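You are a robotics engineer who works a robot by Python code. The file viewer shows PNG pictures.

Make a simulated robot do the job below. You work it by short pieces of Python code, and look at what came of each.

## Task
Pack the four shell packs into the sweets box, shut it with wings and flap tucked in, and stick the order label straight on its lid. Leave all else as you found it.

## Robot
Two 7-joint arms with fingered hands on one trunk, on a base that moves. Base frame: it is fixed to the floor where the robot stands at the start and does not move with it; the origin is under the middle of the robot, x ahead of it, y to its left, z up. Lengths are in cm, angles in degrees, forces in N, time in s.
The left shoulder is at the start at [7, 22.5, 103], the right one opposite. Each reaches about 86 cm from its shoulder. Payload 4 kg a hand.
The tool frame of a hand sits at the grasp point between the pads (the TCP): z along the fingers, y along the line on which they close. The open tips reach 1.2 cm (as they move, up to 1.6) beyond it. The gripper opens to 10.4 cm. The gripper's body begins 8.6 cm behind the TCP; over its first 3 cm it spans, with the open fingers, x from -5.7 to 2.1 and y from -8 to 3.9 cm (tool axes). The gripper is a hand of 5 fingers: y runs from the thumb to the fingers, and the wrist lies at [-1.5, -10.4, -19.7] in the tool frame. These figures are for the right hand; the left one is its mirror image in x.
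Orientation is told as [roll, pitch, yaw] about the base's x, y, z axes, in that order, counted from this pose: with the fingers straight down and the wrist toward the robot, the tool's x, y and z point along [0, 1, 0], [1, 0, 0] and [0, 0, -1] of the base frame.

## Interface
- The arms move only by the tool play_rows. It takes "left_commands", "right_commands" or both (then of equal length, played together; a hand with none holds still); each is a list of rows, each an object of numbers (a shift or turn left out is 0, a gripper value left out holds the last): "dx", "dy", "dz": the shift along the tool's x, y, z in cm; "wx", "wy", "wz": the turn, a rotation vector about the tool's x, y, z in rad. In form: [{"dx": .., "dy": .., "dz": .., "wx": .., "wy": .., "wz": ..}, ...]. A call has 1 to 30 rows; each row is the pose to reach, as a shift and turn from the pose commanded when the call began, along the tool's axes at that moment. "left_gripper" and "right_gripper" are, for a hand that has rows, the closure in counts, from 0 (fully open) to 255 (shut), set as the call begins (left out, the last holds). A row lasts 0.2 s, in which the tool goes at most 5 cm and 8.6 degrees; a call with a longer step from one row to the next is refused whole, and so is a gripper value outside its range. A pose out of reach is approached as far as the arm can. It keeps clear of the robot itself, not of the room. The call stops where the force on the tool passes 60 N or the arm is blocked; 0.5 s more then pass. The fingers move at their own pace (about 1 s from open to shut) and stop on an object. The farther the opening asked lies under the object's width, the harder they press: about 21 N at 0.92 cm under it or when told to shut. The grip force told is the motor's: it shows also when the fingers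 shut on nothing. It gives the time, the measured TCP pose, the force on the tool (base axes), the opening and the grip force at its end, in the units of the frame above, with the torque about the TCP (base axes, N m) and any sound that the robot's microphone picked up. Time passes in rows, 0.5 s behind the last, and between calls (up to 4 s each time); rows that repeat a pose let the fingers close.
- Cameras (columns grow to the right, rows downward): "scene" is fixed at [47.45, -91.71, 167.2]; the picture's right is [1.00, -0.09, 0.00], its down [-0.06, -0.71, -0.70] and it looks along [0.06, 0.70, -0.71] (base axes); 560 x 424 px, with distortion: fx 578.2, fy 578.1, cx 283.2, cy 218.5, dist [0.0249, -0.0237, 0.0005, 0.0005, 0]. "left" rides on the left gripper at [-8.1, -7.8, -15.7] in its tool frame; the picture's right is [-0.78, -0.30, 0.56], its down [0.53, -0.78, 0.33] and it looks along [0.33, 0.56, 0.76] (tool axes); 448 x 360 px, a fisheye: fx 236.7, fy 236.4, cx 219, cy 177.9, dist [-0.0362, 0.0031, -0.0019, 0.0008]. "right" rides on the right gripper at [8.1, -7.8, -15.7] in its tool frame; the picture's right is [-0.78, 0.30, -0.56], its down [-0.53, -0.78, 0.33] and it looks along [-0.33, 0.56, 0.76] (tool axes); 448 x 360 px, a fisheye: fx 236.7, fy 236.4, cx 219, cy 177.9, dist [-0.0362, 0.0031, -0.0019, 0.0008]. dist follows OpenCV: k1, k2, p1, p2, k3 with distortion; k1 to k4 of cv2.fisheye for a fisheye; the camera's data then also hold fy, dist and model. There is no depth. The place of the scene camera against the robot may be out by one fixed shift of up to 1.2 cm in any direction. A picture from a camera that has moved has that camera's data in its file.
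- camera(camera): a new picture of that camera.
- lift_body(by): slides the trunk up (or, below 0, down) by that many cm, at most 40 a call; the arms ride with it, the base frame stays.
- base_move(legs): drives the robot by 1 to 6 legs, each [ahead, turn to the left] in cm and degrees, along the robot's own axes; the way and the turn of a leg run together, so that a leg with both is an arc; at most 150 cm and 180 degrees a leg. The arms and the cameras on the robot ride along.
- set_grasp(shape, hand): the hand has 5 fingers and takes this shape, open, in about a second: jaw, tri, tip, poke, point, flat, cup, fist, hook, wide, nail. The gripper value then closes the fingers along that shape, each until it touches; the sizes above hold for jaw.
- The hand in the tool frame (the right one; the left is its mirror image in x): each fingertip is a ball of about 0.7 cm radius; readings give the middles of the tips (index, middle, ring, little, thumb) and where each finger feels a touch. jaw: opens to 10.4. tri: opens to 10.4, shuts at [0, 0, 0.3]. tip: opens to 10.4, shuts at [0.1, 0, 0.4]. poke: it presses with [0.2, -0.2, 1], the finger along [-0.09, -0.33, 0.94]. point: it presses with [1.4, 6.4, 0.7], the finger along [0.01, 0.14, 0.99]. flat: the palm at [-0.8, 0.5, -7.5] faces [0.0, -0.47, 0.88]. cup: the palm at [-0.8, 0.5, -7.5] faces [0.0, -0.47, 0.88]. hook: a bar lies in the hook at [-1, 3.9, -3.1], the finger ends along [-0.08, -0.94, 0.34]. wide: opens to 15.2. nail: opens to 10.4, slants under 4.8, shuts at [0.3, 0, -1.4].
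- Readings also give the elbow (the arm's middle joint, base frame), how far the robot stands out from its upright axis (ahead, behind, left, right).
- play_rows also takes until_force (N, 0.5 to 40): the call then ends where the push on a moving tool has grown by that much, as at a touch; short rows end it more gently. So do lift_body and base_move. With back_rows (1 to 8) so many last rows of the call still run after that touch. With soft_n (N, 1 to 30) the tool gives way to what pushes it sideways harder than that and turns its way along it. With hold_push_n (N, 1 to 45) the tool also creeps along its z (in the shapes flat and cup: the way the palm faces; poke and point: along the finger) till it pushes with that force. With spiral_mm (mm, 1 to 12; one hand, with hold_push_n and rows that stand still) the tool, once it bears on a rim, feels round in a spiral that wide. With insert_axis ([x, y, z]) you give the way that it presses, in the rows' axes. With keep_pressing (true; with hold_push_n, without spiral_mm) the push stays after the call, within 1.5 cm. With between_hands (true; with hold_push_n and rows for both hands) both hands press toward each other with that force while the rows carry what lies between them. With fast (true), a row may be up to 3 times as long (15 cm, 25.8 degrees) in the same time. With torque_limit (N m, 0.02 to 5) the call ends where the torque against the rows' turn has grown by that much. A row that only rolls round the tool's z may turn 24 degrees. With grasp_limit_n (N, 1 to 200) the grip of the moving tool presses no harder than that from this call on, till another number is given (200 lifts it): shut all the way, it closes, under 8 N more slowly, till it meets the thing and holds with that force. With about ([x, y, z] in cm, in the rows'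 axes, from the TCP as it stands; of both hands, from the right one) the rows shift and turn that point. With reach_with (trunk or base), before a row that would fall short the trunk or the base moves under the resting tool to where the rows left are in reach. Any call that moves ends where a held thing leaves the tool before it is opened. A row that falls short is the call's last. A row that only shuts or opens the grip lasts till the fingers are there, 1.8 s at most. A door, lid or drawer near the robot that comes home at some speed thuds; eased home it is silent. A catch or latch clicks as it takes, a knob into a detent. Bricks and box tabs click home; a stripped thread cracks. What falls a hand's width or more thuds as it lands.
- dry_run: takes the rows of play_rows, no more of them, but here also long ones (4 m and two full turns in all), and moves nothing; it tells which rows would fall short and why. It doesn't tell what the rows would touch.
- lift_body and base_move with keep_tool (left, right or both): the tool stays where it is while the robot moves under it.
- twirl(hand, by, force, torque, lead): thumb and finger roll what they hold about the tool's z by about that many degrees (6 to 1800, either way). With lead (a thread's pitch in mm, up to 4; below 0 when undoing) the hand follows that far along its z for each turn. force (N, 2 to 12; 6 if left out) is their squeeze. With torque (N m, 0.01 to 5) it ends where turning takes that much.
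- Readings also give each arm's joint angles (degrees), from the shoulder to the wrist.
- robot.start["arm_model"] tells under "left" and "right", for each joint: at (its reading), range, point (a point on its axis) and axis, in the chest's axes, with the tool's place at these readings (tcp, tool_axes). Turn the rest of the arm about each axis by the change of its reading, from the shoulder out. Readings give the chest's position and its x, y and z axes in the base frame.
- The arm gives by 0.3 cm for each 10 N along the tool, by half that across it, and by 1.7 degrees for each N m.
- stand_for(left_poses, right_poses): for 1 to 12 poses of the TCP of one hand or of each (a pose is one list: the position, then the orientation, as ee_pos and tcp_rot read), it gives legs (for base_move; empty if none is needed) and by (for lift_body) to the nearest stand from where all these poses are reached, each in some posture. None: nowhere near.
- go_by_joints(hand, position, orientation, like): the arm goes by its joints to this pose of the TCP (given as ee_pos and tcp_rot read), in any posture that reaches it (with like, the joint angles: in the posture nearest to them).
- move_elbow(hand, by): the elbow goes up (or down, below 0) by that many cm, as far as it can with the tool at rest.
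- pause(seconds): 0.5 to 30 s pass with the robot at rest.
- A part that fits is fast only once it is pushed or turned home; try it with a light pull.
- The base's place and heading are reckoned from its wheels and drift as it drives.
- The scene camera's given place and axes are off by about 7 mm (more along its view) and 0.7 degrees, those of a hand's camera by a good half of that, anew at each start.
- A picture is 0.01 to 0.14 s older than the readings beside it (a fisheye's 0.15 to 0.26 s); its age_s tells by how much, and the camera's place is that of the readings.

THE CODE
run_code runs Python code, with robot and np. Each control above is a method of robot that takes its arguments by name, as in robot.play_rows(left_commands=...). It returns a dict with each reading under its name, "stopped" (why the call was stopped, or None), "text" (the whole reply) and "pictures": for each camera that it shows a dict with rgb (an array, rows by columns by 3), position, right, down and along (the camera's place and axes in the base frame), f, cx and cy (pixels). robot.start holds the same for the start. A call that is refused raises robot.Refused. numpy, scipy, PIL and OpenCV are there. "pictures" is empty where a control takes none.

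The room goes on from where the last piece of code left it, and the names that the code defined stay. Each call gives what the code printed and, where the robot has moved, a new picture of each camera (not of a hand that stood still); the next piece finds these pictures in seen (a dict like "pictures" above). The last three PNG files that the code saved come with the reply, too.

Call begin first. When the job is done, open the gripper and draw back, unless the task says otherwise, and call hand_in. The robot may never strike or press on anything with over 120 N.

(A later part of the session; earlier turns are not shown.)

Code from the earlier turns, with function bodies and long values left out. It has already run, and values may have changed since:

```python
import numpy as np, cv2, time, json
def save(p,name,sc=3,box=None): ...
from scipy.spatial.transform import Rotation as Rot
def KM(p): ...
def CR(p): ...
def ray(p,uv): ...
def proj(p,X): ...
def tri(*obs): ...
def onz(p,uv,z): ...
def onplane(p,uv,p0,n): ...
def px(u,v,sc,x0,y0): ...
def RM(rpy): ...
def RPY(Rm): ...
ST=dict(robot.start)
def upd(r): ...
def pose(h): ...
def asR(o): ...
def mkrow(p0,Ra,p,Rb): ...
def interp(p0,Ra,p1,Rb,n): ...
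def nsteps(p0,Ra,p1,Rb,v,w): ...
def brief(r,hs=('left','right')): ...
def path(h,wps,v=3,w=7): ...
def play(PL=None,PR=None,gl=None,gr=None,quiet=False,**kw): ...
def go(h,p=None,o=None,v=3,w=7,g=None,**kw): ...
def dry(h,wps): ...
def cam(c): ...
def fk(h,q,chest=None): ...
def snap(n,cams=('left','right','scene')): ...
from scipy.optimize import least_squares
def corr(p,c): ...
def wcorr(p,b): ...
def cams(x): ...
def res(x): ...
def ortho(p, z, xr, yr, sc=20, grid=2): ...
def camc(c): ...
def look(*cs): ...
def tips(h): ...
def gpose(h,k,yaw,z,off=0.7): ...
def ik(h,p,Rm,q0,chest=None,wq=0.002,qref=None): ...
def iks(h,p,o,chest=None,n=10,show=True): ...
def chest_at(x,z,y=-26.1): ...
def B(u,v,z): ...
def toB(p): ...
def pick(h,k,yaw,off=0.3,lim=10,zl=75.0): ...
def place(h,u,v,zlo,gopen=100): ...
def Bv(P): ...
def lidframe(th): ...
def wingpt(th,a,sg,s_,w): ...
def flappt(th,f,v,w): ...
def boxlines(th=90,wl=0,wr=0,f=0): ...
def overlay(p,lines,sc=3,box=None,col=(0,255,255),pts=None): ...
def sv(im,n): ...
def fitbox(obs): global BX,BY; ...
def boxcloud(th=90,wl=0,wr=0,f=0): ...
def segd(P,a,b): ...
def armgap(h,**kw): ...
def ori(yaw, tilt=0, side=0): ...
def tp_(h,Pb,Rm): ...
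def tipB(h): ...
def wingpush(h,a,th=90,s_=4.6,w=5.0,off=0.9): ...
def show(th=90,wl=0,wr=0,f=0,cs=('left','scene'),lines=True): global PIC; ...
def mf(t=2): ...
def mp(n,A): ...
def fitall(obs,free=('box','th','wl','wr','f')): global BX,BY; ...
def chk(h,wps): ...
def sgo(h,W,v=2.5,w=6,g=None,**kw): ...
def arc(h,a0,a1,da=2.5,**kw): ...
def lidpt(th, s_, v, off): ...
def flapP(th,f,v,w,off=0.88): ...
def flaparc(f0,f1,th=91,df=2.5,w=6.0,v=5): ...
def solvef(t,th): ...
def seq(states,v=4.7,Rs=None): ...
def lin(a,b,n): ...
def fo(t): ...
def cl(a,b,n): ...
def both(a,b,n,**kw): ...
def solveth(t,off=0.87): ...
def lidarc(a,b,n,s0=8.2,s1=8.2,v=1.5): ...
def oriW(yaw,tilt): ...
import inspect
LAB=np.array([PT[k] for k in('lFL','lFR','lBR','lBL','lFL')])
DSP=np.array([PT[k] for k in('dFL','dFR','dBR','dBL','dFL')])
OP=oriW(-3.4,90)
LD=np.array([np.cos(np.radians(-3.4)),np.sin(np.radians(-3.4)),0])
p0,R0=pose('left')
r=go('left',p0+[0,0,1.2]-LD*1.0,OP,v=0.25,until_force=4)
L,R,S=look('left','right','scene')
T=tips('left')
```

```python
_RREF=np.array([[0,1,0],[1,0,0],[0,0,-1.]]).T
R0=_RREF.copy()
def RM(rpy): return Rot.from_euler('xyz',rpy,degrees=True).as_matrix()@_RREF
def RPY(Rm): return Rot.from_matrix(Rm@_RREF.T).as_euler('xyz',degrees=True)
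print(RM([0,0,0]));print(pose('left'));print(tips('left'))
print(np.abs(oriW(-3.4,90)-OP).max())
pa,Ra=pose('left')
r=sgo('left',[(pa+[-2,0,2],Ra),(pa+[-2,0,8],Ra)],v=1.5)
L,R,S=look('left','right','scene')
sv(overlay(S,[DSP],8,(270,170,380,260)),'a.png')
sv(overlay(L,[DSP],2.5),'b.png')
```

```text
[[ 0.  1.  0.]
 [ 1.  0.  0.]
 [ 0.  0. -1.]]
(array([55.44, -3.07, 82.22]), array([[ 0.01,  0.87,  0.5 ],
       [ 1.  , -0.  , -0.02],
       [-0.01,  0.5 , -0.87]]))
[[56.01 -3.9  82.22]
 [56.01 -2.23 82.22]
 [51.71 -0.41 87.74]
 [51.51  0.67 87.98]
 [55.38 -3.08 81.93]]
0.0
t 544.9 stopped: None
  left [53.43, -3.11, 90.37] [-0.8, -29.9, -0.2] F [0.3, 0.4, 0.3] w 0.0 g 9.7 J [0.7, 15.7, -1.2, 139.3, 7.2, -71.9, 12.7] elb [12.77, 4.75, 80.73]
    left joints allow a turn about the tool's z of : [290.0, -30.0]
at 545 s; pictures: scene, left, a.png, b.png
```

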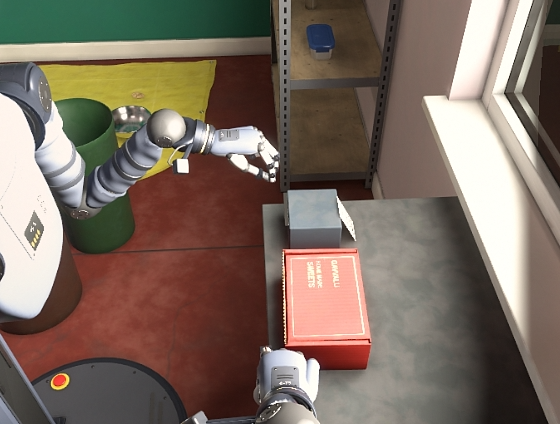

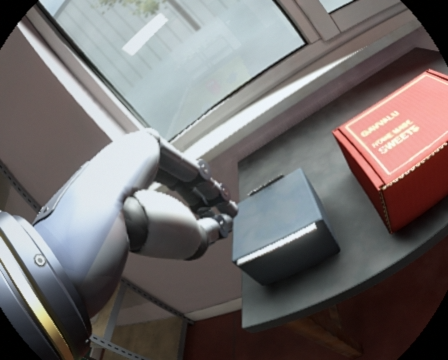

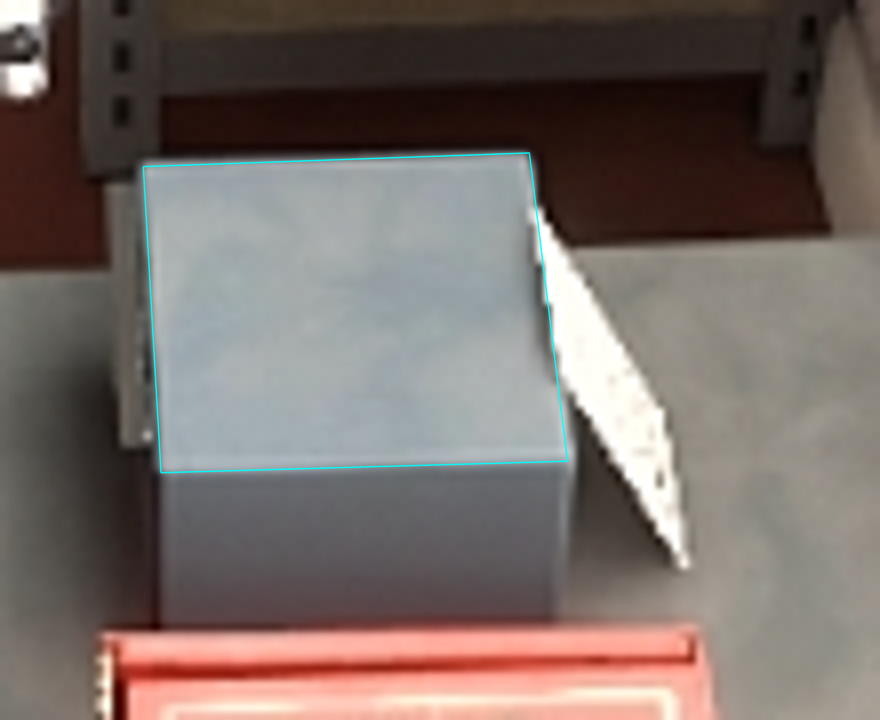

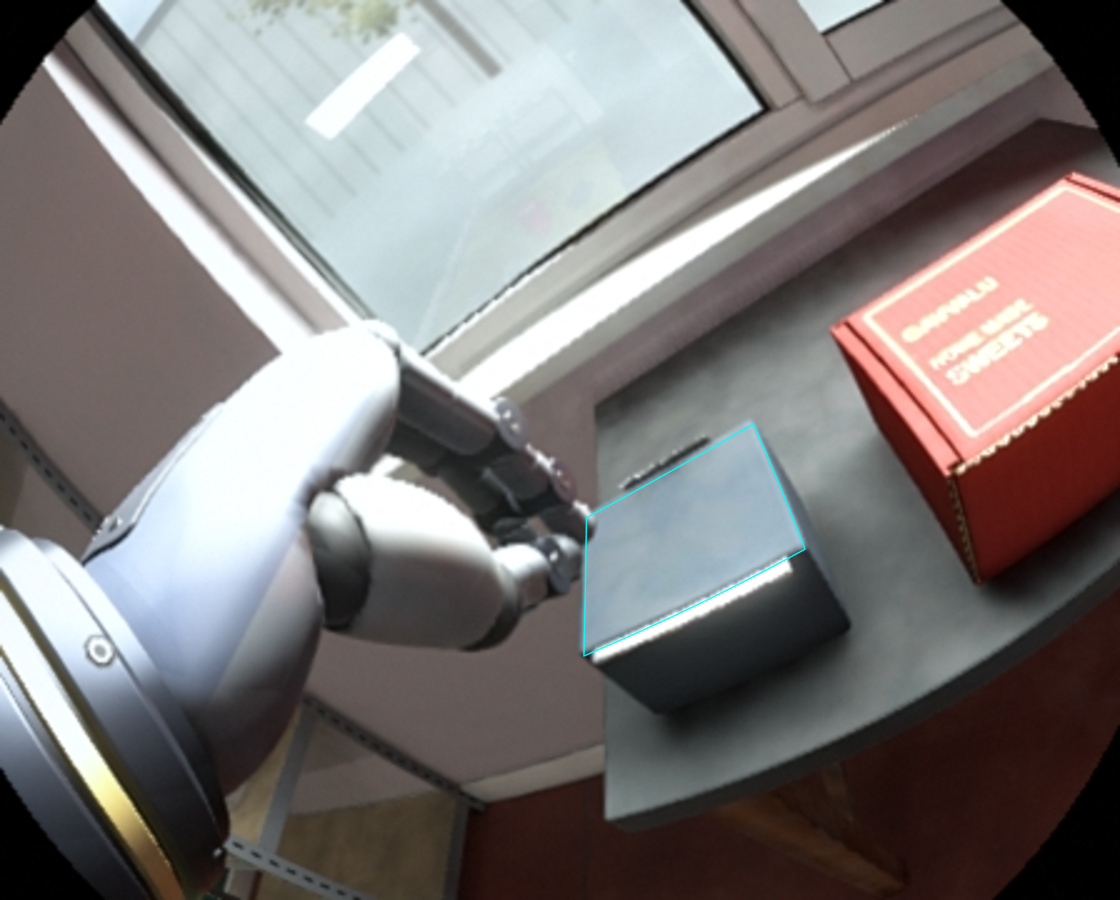

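```python
sS=lambda u,v:px(u,v,8,270,170);sL=lambda u,v:px(u,v,2.5,0,0)
tl=tri((S,sS(531,203)),(L,sL(620,486)));tr=tri((S,sS(556,355)),(L,sL(708,438)))
print(tl,tr)
print(onz(S,sS(662,410),73.95),onz(S,sS(688,570),73.95))
save(L,'b.png',8,(220,140,330,230))
```

```text
(array([67.96, -1.24, 82.32]), array([0.05, 0.05])) (array([67.65, -7.1 , 82.18]), array([0.17, 0.17]))
[72.21 -1.22 73.95] [71.83 -7.38 73.95]
at 545 s; pictures: b.png
```

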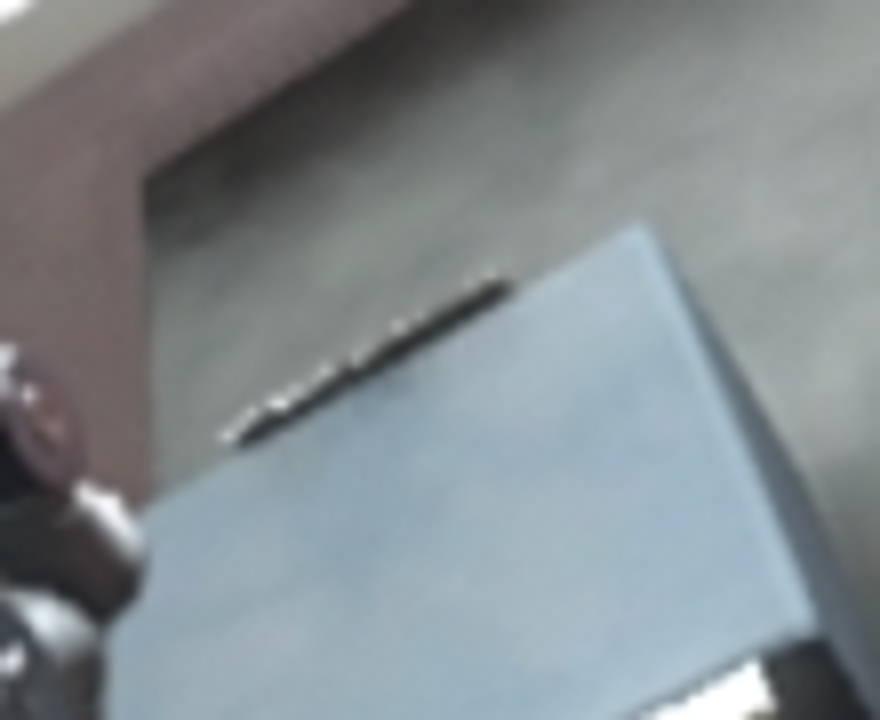

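```python
OT=oriW(-3.4,12)
TOP=np.array([67.8,-4.2,82.25])
def tcp_for_thumb(pt,Rm,h='left'): return np.array(pt)-Rm@np.array(ST[h+'_fingertips'][4])
r=upd(robot.play_rows(left_commands=[{'dx':0}]*4,left_gripper=175));print(ST['left_fingertips'])
tgt=tcp_for_thumb(TOP-LD*2.5+[0,0,4],OT);print(tgt)
iks('left',tgt,OT,n=4)
print(chk('left',[(np.array([60,-3.8,90.]),oriW(-3.4,22)),(tgt,OT)]))
RV=(np.array([75,-28,93.]),oriW(90,40))
iks('right',*RV,n=4)
print(chk('right',[(np.array([60,-45,96.]),oriW(88,25)),RV]))
# window sill
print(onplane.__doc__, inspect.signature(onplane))
print([ray(S,uv) for uv in [(423,97)]])
```

```text
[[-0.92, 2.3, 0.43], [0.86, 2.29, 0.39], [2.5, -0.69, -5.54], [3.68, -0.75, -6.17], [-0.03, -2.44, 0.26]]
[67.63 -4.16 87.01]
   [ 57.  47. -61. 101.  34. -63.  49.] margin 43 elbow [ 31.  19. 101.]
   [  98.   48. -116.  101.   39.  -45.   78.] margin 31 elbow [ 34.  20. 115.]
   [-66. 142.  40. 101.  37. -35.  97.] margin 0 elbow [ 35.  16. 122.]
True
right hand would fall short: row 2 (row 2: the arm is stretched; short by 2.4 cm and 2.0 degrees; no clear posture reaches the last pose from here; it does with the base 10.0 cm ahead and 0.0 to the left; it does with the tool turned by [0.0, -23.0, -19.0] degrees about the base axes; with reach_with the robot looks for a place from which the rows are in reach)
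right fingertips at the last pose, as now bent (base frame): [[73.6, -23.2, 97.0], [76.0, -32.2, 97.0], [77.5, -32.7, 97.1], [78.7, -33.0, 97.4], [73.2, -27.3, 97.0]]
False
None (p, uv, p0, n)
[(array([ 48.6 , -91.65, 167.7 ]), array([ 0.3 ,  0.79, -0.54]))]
at 547 s; pictures: scene, left
```

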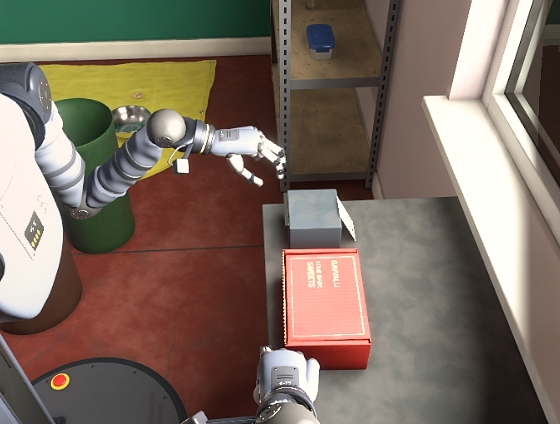

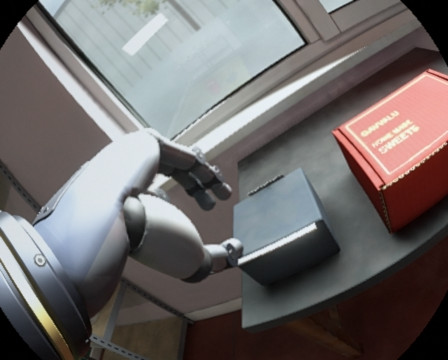

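```python
r=sgo('left',[(np.array([60,-3.8,90.]),oriW(-3.4,22)),(tgt,OT)],v=2,w=4)
r=go('left',tgt,OT)
L,S=look('left','scene')
LEAN=np.array([[67.96,-1.2,82.27],[67.62,-7.25,82.25],[71.85,-7.38,73.95],[72.2,-1.28,73.95],[67.96,-1.2,82.27]])
T=tips('left');print(T)
sv(overlay(S,[DSP,LEAN],8,(270,140,380,260),pts=T[[0,1,4]]),'a.png')
sv(overlay(L,[DSP,LEAN],5,(150,120,350,300),pts=T[[0,1,4]]),'b.png')
save(L,'c.png',5,(150,120,350,300))
```

```text
t 549.6 stopped: None
  left [67.6, -4.16, 86.99] [0.5, -12.2, -3.8] F [-1.0, -0.9, 0.1] w 3.2 g 0.1 J [30.8, 13.8, -9.4, 101.6, 13.3, -80.4, 8.0] elb [28.64, 3.95, 86.08]
    left joints allow a turn about the tool's z of : [190.0, -110.0]
t 549.9 stopped: None
  left [67.59, -4.18, 86.97] [0.0, -11.7, -3.3] F [0.0, 0.4, 0.8] w 3.2 g 0.0 J [31.0, 13.6, -9.2, 101.4, 13.2, -81.1, 8.4] elb [28.97, 3.77, 85.77]
    left joints allow a turn about the tool's z of : [180.0, -110.0]
[[69.87 -5.23 87.03]
 [69.96 -3.45 87.06]
 [65.93 -1.57 92.26]
 [65.81 -0.38 92.86]
 [65.26 -4.08 86.23]]
at 550 s; pictures: scene, left, a.png, b.png, c.png
```

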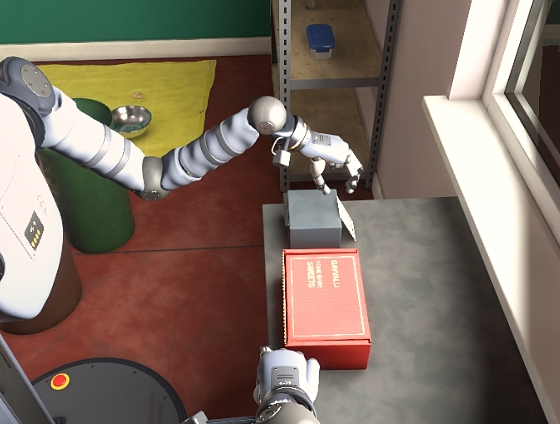

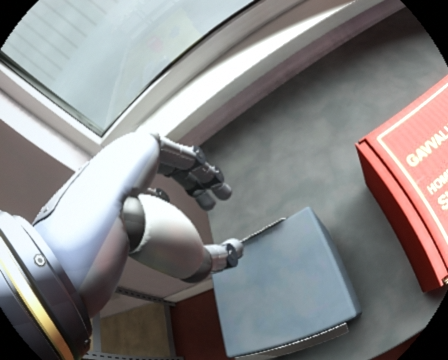

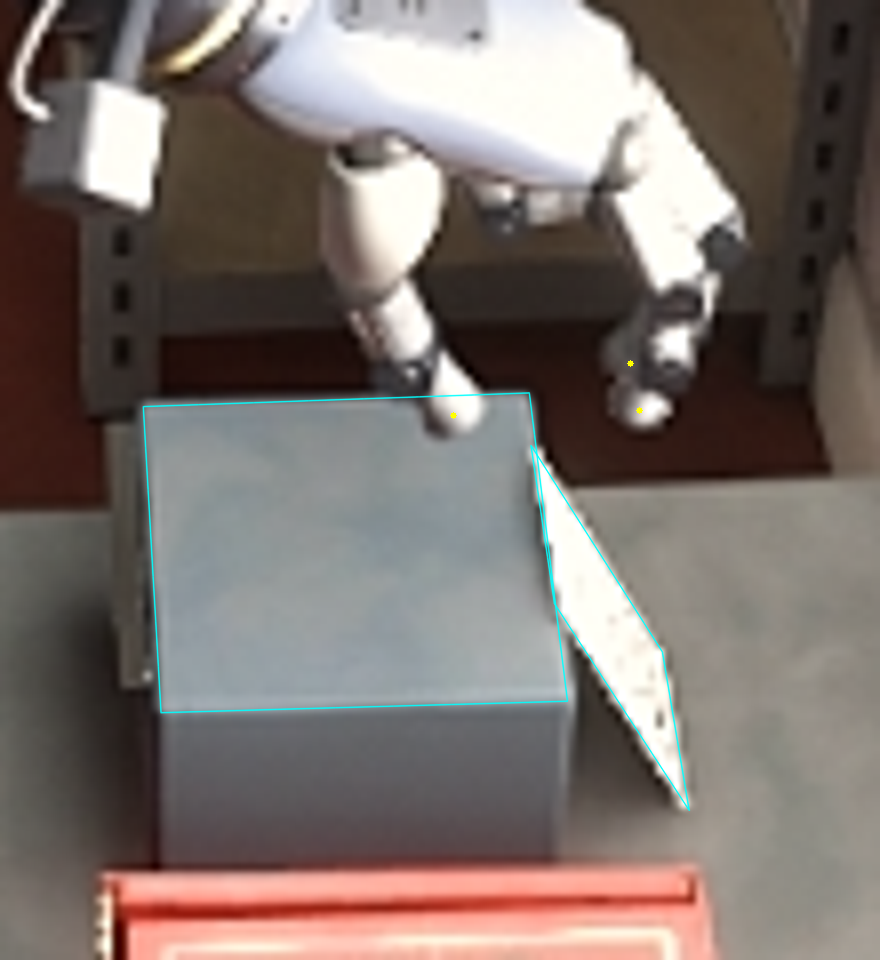

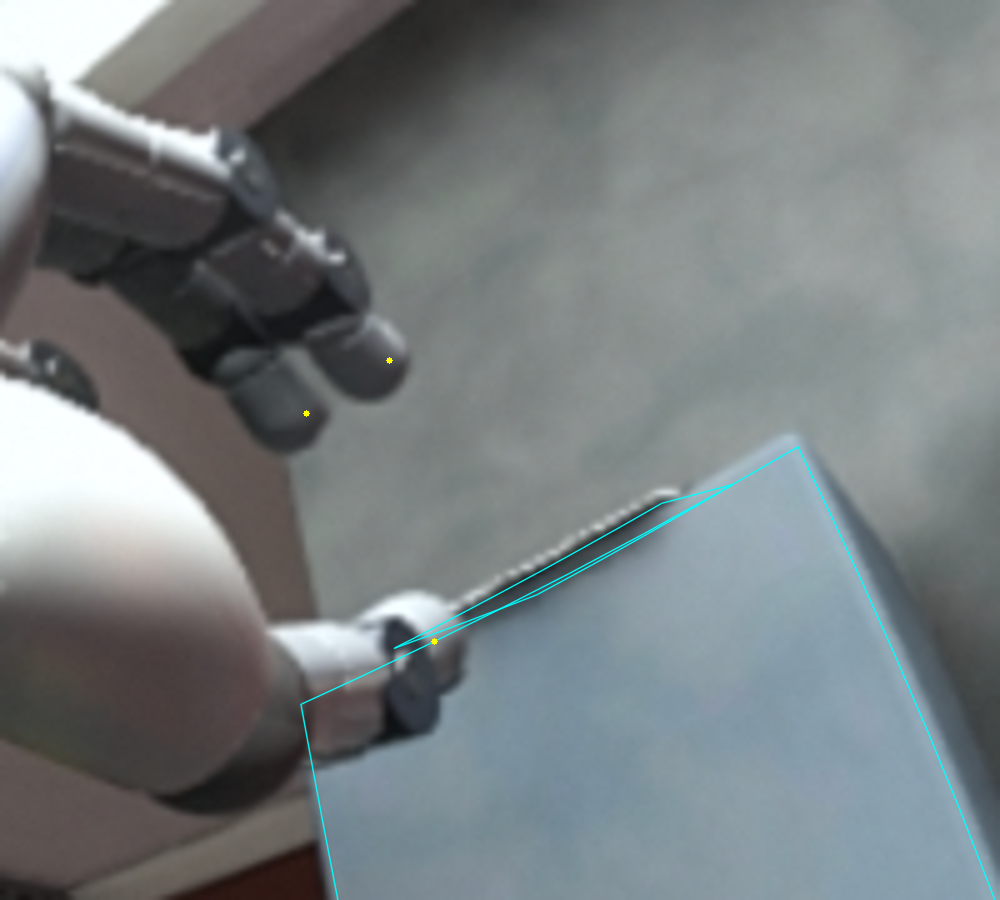

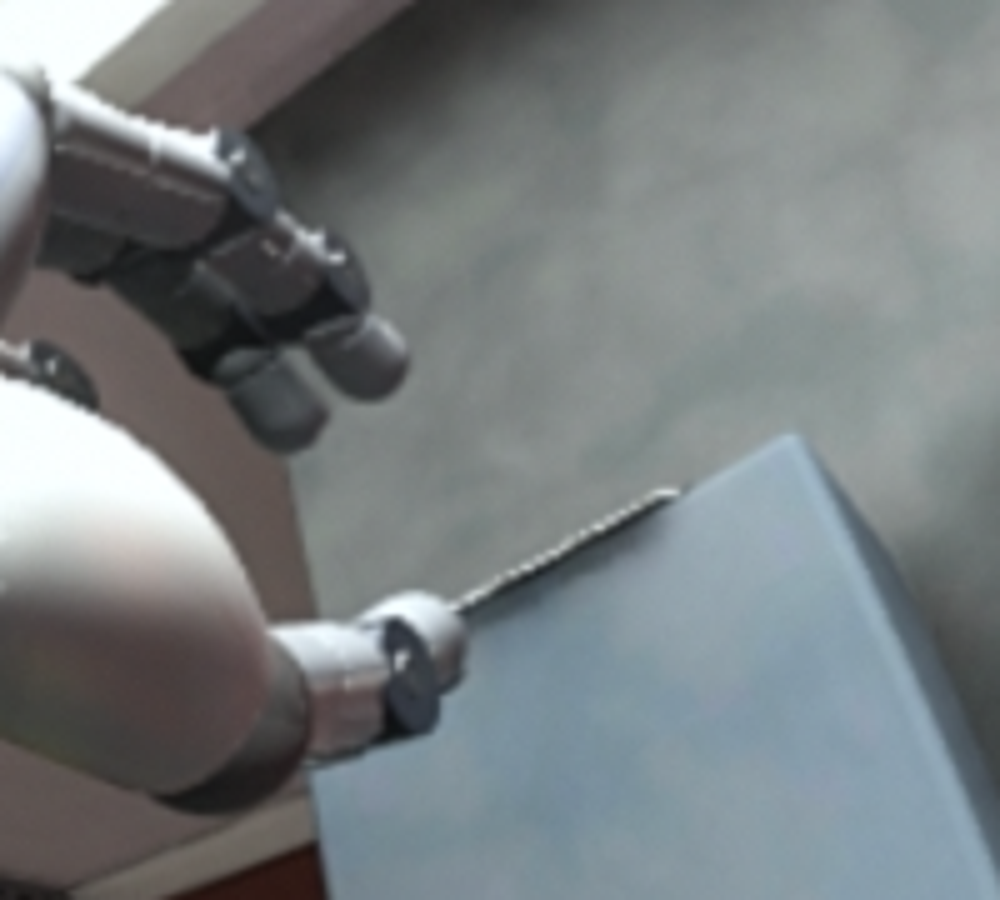

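```python
t1=tcp_for_thumb(np.array([65.6,-4.1,82.8]),OT)
r=go('left',t1,OT,v=1.2)
t2=tcp_for_thumb(np.array([65.6,-4.1,81.6]),OT)
r=go('left',t2,OT,v=0.08,until_force=1.5)
mf(1);print(tips('left'))
```

```text
t 551.4 stopped: None
  left [68.1, -4.21, 83.69] [0.0, -12.2, -3.2] F [0.1, -0.2, -0.1] w 3.2 g 0.1 J [28.0, 13.2, -9.7, 99.0, 12.3, -75.1, 8.2] elb [27.66, 3.41, 85.02]
    left joints allow a turn about the tool's z of : [180.0, -180.0]
t 553.4 stopped: stopped in row 7 (left hand): the force on the tool changed by as much as was asked; the commanded pose now lies on the row's line, as far along as the tool got
  left [67.99, -4.15, 83.36] [0.0, -12.2, -3.2] F [0.4, 0.6, -0.2] w 3.2 g 0.0 J [27.6, 13.3, -9.7, 98.7, 12.2, -74.5, 8.1] elb [27.11, 3.46, 84.86]
    left_touch : [None, None, None, None, [-0.41, -2.68, 1.13]]
    left joints allow a turn about the tool's z of : [180.0, -180.0]
    stopped in row 7 (left hand) : the force on the tool changed by as much as was asked; the commanded pose now lies on the row's line, as far along as the tool got
meanF L [0.15, -0.15, 0.69] R [-0.06, 0.09, 0.11] touch [None, None, None, None, [-0.4, -2.79, 1.22]] None
[[70.29 -5.2  83.43]
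 [70.38 -3.42 83.46]
 [66.31 -1.55 88.63]
 [66.18 -0.36 89.23]
 [65.68 -4.05 82.59]]
at 554 s; pictures: scene, left
```

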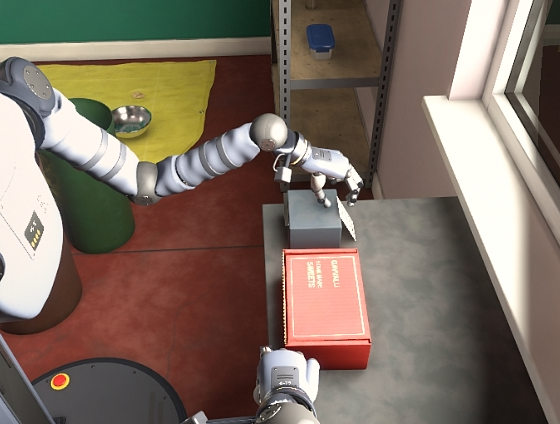

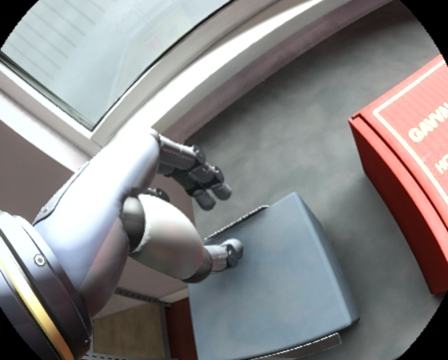

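```python
pa,Ra=pose('left')
r=go('left',pa+[0,0,7],Ra,v=1.5)
r=upd(robot.set_grasp(shape='jaw',hand='left'));print(ST['left_fingertips'],ST['left_width'])
ON=oriW(-3.4,-35)
def tcp_for(i,pt,Rm,h='left'): return np.array(pt)-Rm@np.array(ST[h+'_fingertips'][i])
a=tcp_for(1,(73.6,-4.4,76.0),ON);b=tcp_for(1,(70.05,-4.2,76.0),ON);print(a,b)
iks('left',a,ON,n=4);iks('left',a+[0,0,9],ON,n=4)
print([ (a+ON@np.array(t)).round(2) for t in ST['left_fingertips']])
print(chk('left',[(a+[0,0,10],ON),(a,ON),(b,ON)]))
```

```text
t 555.8 stopped: None
  left [68.11, -3.95, 90.23] [0.0, -12.2, -3.1] F [0.2, 0.7, -0.2] w 3.05 g 0.0 J [34.9, 13.7, -9.1, 101.9, 14.0, -84.9, 8.6] elb [30.37, 3.84, 87.51]
    left joints allow a turn about the tool's z of : [180.0, -110.0]
[[-0.6, 5.83, 0.32], [1.13, 5.61, 0.5], [2.78, 5.02, 0.24], [4.3, 4.83, -1.44], [0.03, -5.81, 0.19]] 10.11
[69.23 -5.27 79.63] [65.68 -5.07 79.63]
   [ 74.  15. -68.  34.  66. -85.  13.] margin 30 elbow [ 42.   3. 104.]
   [  89.  -15.  122.   34. -117.  -70.  -20.] margin 8 elbow [ 43. -10. 111.]
   [ 84.  18. -79.  40.  79. -90.  17.] margin 25 elbow [ 42.   5. 110.]
   [  97.  -18.  118.   40. -113.  -77.  -23.] margin 5 elbow [ 43. -12. 116.]
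[array([73.78, -6.14, 76.02]), array([73.6, -4.4, 76. ]), array([73.36, -2.73, 76.55]), array([74.26, -1.26, 78.04]), array([64.37, -4.95, 82.8 ])]
True
at 557 s; pictures: scene, left
```

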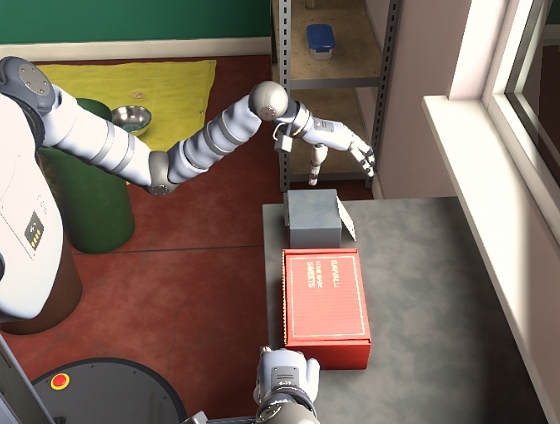

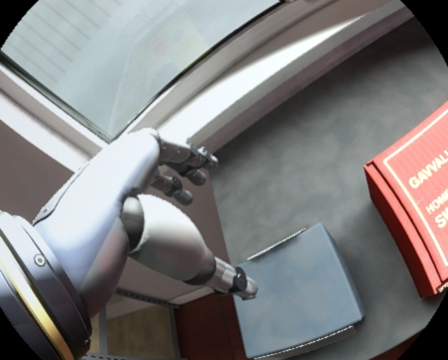

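```python
r=upd(robot.move_elbow(hand='left',by=8));brief(r,['left']);print(ST['left_fingertips'])
a=tcp_for(1,(73.8,-4.4,76.3),ON)
r=sgo('left',[(a+[0,0,8],ON)],v=2,w=4)
r=sgo('left',[(a+[0,0,3],ON)],v=1,until_force=4)
L,S=look('left','scene')
T=tips('left');print(T)
sv(overlay(S,[DSP,LEAN],7,(270,110,400,260),pts=T),'a.png')
sv(overlay(L,[DSP,LEAN],4,(120,100,360,340),pts=T),'b.png')
```

```text
t 558.2 stopped: None
  left [68.13, -3.92, 90.27] [0.0, -12.2, -3.1] F [-0.6, 0.2, 0.2] w 9.76 g 0.0 J [46.3, 37.7, -37.6, 101.8, 30.5, -74.1, 34.6] elb [31.03, 15.45, 95.27]
[[-0.54, 5.94, 0.33], [1.09, 5.84, 0.41], [2.77, 5.92, -0.03], [4.21, 5.6, -1.89], [-0.02, -5.98, 0.15]]
t 561.3 stopped: None
  left [69.0, -5.5, 88.04] [-0.2, 35.3, -3.8] F [0.2, -0.6, -0.1] w 9.76 g 0.1 J [73.5, 13.6, -45.1, 41.6, 47.8, -100.5, 12.1] elb [42.33, 3.01, 104.97]
    left joints allow a turn about the tool's z of : [30.0, -50.0]
t 563.9 stopped: None
  left [69.33, -4.99, 82.91] [-0.3, 35.1, -3.9] F [-0.4, 0.4, -0.5] w 9.76 g 0.1 J [70.2, 12.6, -45.4, 37.7, 46.4, -94.5, 10.1] elb [41.66, 2.24, 102.85]
    left joints allow a turn about the tool's z of : [30.0, -50.0]
[[73.96 -5.81 79.24]
 [73.93 -4.17 79.22]
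 [74.36 -2.52 79.53]
 [75.26 -1.13 81.23]
 [64.36 -4.65 86.24]]
at 565 s; pictures: scene, left, a.png, b.png
```

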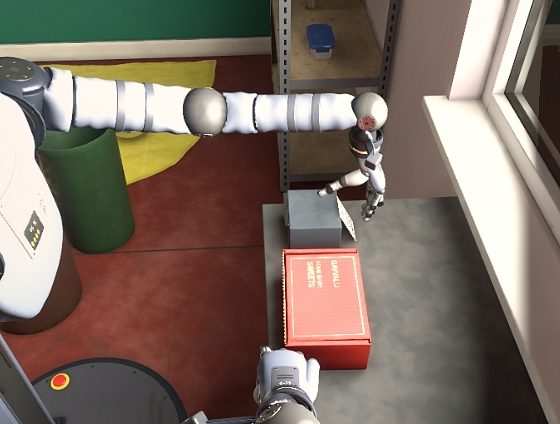

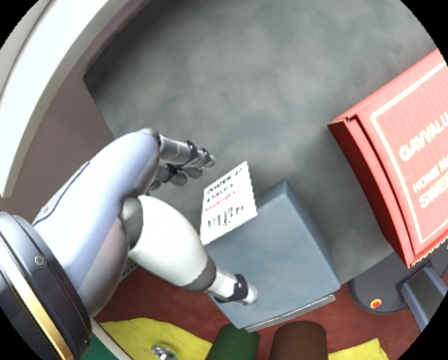

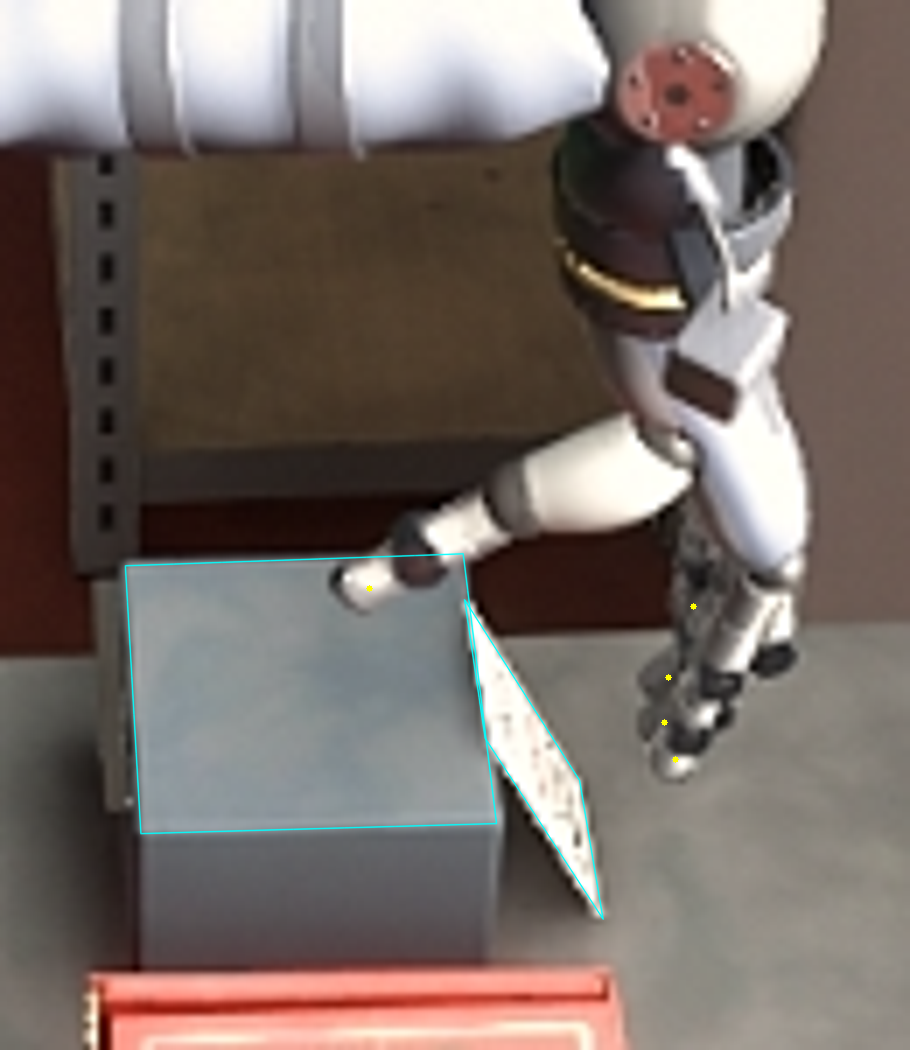

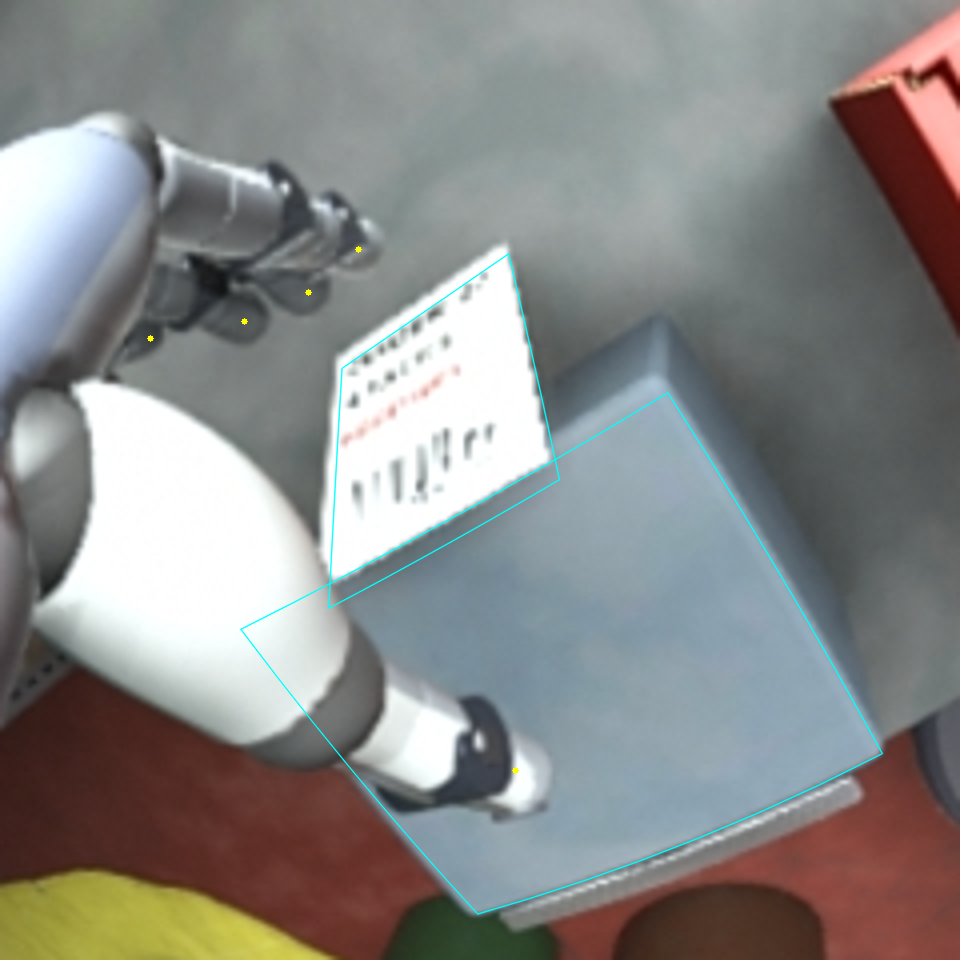

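```python
sL=lambda u,v:px(u,v,4,120,100);sS=lambda u,v:px(u,v,7,270,110)
def labelpts(c,Rl,Ln=9.2,Wd=6.1):
    # label frame: x toward text top, y to the left when reading, z out of print; order FL,FR,BR,BL (F = barcode end)
    return np.array([c+Rl@np.array([sx*Ln/2,sy*Wd/2,0]) for sx,sy in((-1,1),(-1,-1),(1,-1),(1,1))])
def fitlabel(obs,c0,rv0,Ln=9.2,Wd=6.1,extra=None):
    def f(x):
        X=labelpts(x[:3],Rot.from_euler('xyz',x[3:6],degrees=True).as_matrix(),Ln,Wd);e=[]
        for pic,i,uv in obs: e+=list(proj(pic,X[i][None])[0]-np.array(uv))
        if extra: e+=list(extra(X,x))
        return np.array(e)
    s=least_squares(f,np.r_[c0,rv0]);X=labelpts(s.x[:3],Rot.from_euler('xyz',s.x[3:6],degrees=True).as_matrix(),Ln,Wd)
    print('label c',s.x[:3].round(2),'rpy',s.x[3:].round(1),'res',s.fun.round(1));print(X.round(2));return s.x,X
obs=[(L,0,sL(331,583)),(L,1,sL(552,461)),(L,2,sL(505,242)),(L,3,sL(335,357)),(S,0,sS(464,599)),(S,1,sS(487,738)),(S,2,sS(602,918)),(S,3,sS(580,780))]
xl,XL=fitlabel(obs,(70,-4.2,78),(0,63,-3.4))
for i in range(4): print(tri((L,obs[i][2]),(S,obs[i+4][2])))
xl,XL=fitlabel(obs[:4],(70,-4.2,78),(0,63,-3.4),extra=lambda X,x:[5*(X[2,2]-74),5*(X[3,2]-74)])
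print(onz(L,sL(661,374),81.55),onz(L,sL(880,748),81.55),onz(L,sL(478,912),81.55))
```

```text
label c [70.19 -4.25 77.71] rpy [ 1.9 62.4 -1.7] res [-1.4  1.9  0.5 -0.  -0.4  0.5  0.8  0.3  1.2  1.2  0.7  1.5  1.2  1.   1.1  0.7]
[[68.24 -1.14 81.83]
 [67.88 -7.23 81.74]
 [72.14 -7.36 73.58]
 [72.5  -1.27 73.68]]
(array([68.16, -1.25, 82.02]), array([0.28, 0.28]))
(array([67.84, -7.21, 82.07]), array([0.15, 0.15]))
(array([71.99, -7.46, 74.01]), array([0.17, 0.17]))
(array([72.43, -1.15, 73.73]), array([0.17, 0.17]))
label c [70.26 -4.38 77.92] rpy [ 1.9 62.3 -1.7] res [-1.6  1.8  1.  -0.6 -0.2 -0.5  0.6 -0.5 -1.  -0.5]
[[68.3  -1.27 82.04]
 [67.94 -7.36 81.94]
 [72.22 -7.49 73.8 ]
 [72.58 -1.4  73.89]]
[68.05 -9.99 81.55] [57.5  -9.28 81.55] [58.08  2.22 81.55]
at 565 s; pictures: none, as the robot has not moved
```

```python
a=tcp_for(1,(73.4,-4.3,76.2),ON)
r=go('left',a,ON,v=0.4,until_force=2.5)
r=go('left',a,ON);print(tips('left'))
b=tcp_for(1,(71.2,-4.15,76.25),ON)
r=go('left',b,ON,v=0.15,until_force=2.5)
mf(0.5)
L,S=look('left','scene')
T=tips('left');print(T)
sv(overlay(S,[LEAN],8,(280,150,390,260),pts=T),'a.png')
sv(overlay(L,[],4,(120,100,360,340),pts=T),'b.png')
```

```text
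t 568.8 stopped: None
  left [68.76, -5.32, 79.92] [-0.1, 34.6, -3.2] F [0.1, 0.0, 0.0] w 9.76 g 0.1 J [66.9, 12.8, -45.4, 38.9, 45.5, -91.7, 11.2] elb [41.07, 2.42, 101.07]
    left joints allow a turn about the tool's z of : [30.0, -50.0]
t 569.7 stopped: None
  left [68.82, -5.11, 79.92] [0.2, 35.0, -3.3] F [-0.2, -0.1, 0.9] w 9.76 g 0.0 J [67.4, 12.6, -45.6, 37.9, 45.4, -91.8, 10.5] elb [41.0, 2.11, 101.24]
    left joints allow a turn about the tool's z of : [20.0, -40.0]
[[73.46 -5.92 76.24]
 [73.43 -4.28 76.24]
 [73.84 -2.63 76.56]
 [74.73 -1.24 78.27]
 [63.84 -4.84 83.23]]
t 573.2 stopped: None
  left [66.52, -4.89, 79.9] [0.2, 35.0, -3.3] F [-0.1, 0.4, 0.1] w 9.76 g 0.1 J [63.2, 17.4, -46.3, 50.2, 47.3, -95.2, 15.5] elb [39.47, 4.92, 99.37]
    left joints allow a turn about the tool's z of : [40.0, -60.0]
meanF L [0.24, 0.19, -0.33] R [-0.13, 0.14, -0.2] touch None None
[[71.17 -5.72 76.2 ]
 [71.14 -4.08 76.2 ]
 [71.55 -2.43 76.52]
 [72.44 -1.04 78.23]
 [61.55 -4.64 83.19]]
at 575 s; pictures: scene, left, a.png, b.png
```

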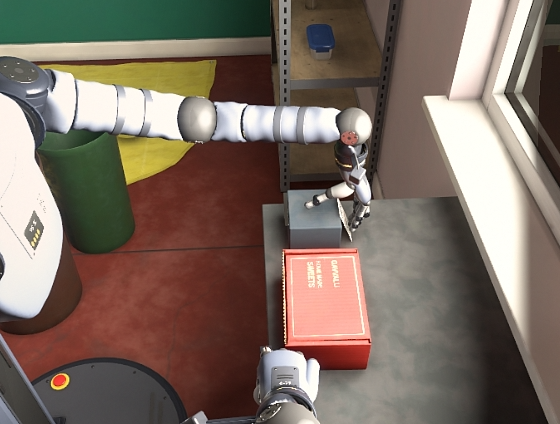

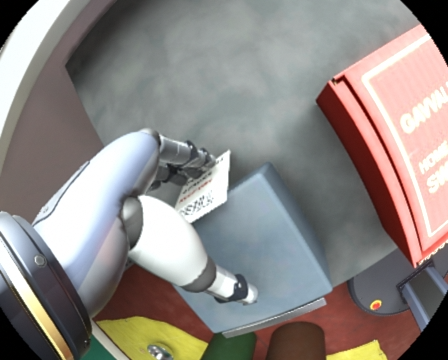

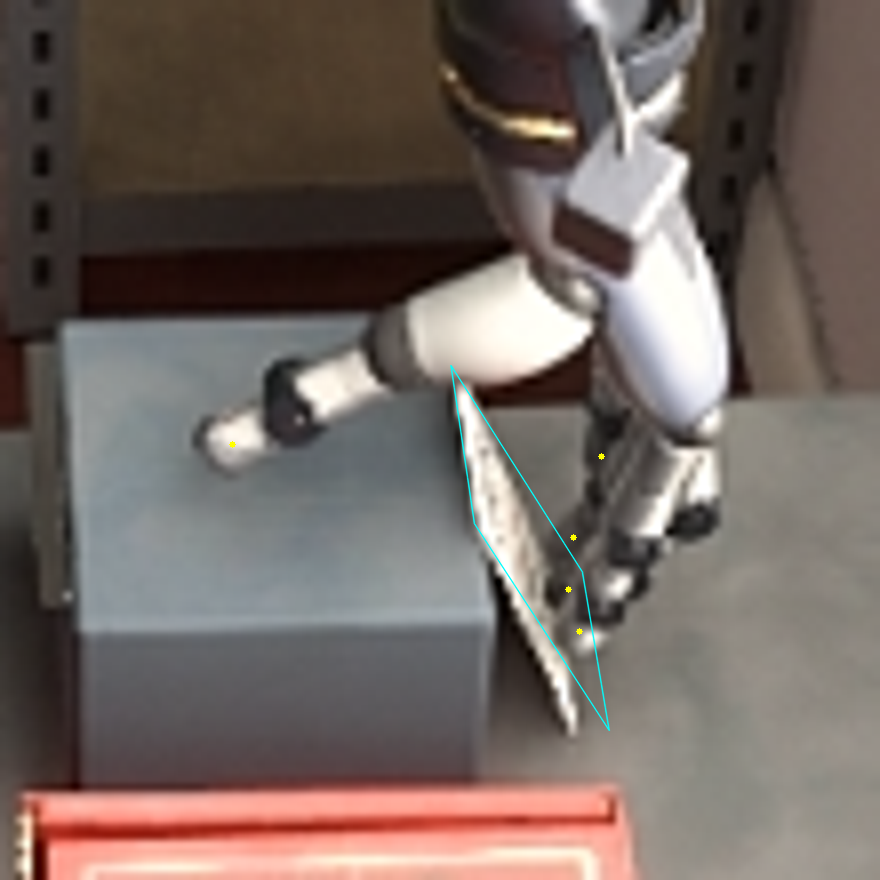

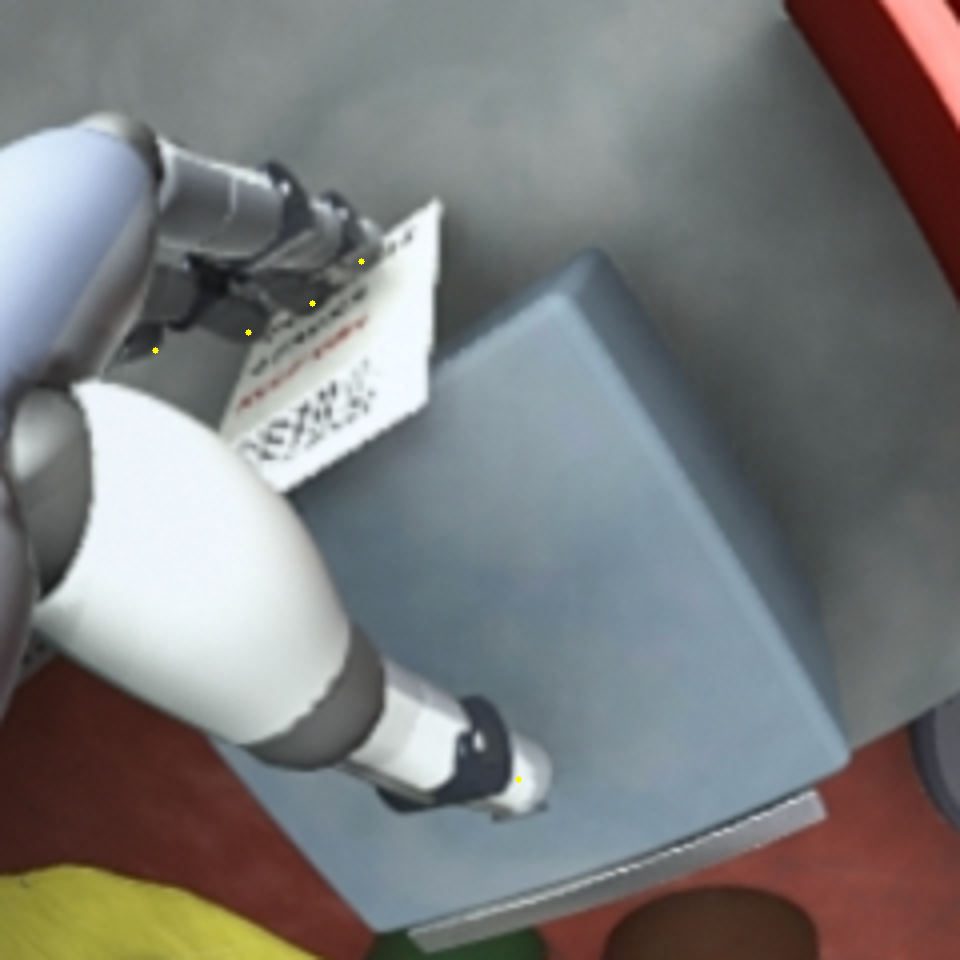

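```python
b=tcp_for(1,(70.3,-4.05,76.3),ON)
r=go('left',b,ON,v=0.12,until_force=2.5);print(tips('left')[1])
c_=tcp_for(1,(73.3,-4.2,77.0),ON)
r=go('left',c_,ON,v=0.4)
r=go('left',c_+[0.3,0,2.5],ON,v=0.8)
L,S=look('left','scene')
T=tips('left');print(T)
sv(overlay(S,[],8,(280,150,390,260)),'a.png')
sv(overlay(L,[],4,(120,100,360,340)),'b.png')
```

```text
t 578.8 stopped: None
  left [65.84, -5.04, 80.02] [0.2, 35.0, -3.3] F [-0.2, -0.1, -0.2] w 9.76 g 0.0 J [61.9, 18.8, -45.9, 53.9, 47.5, -96.6, 16.8] elb [39.19, 5.72, 99.13]
    left joints allow a turn about the tool's z of : [50.0, -70.0]
[70.45 -4.21 76.34]
t 580.8 stopped: None
  left [68.61, -4.9, 80.67] [-0.4, 35.2, -3.7] F [-0.2, -0.1, -0.2] w 9.76 g 0.1 J [67.7, 13.6, -46.1, 39.3, 47.0, -92.7, 10.9] elb [41.21, 2.71, 101.78]
    left joints allow a turn about the tool's z of : [30.0, -50.0]
t 582.1 stopped: None
  left [69.02, -4.99, 83.26] [0.4, 35.1, -3.3] F [-0.7, 0.1, 0.2] w 9.76 g 0.0 J [69.9, 13.4, -45.9, 39.7, 46.8, -95.3, 11.3] elb [41.31, 2.85, 102.71]
    left joints allow a turn about the tool's z of : [30.0, -50.0]
[[73.67 -5.81 79.57]
 [73.64 -4.17 79.57]
 [74.06 -2.52 79.9 ]
 [74.96 -1.14 81.61]
 [64.07 -4.73 86.58]]
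at 583 s; pictures: scene, left, a.png, b.png
```

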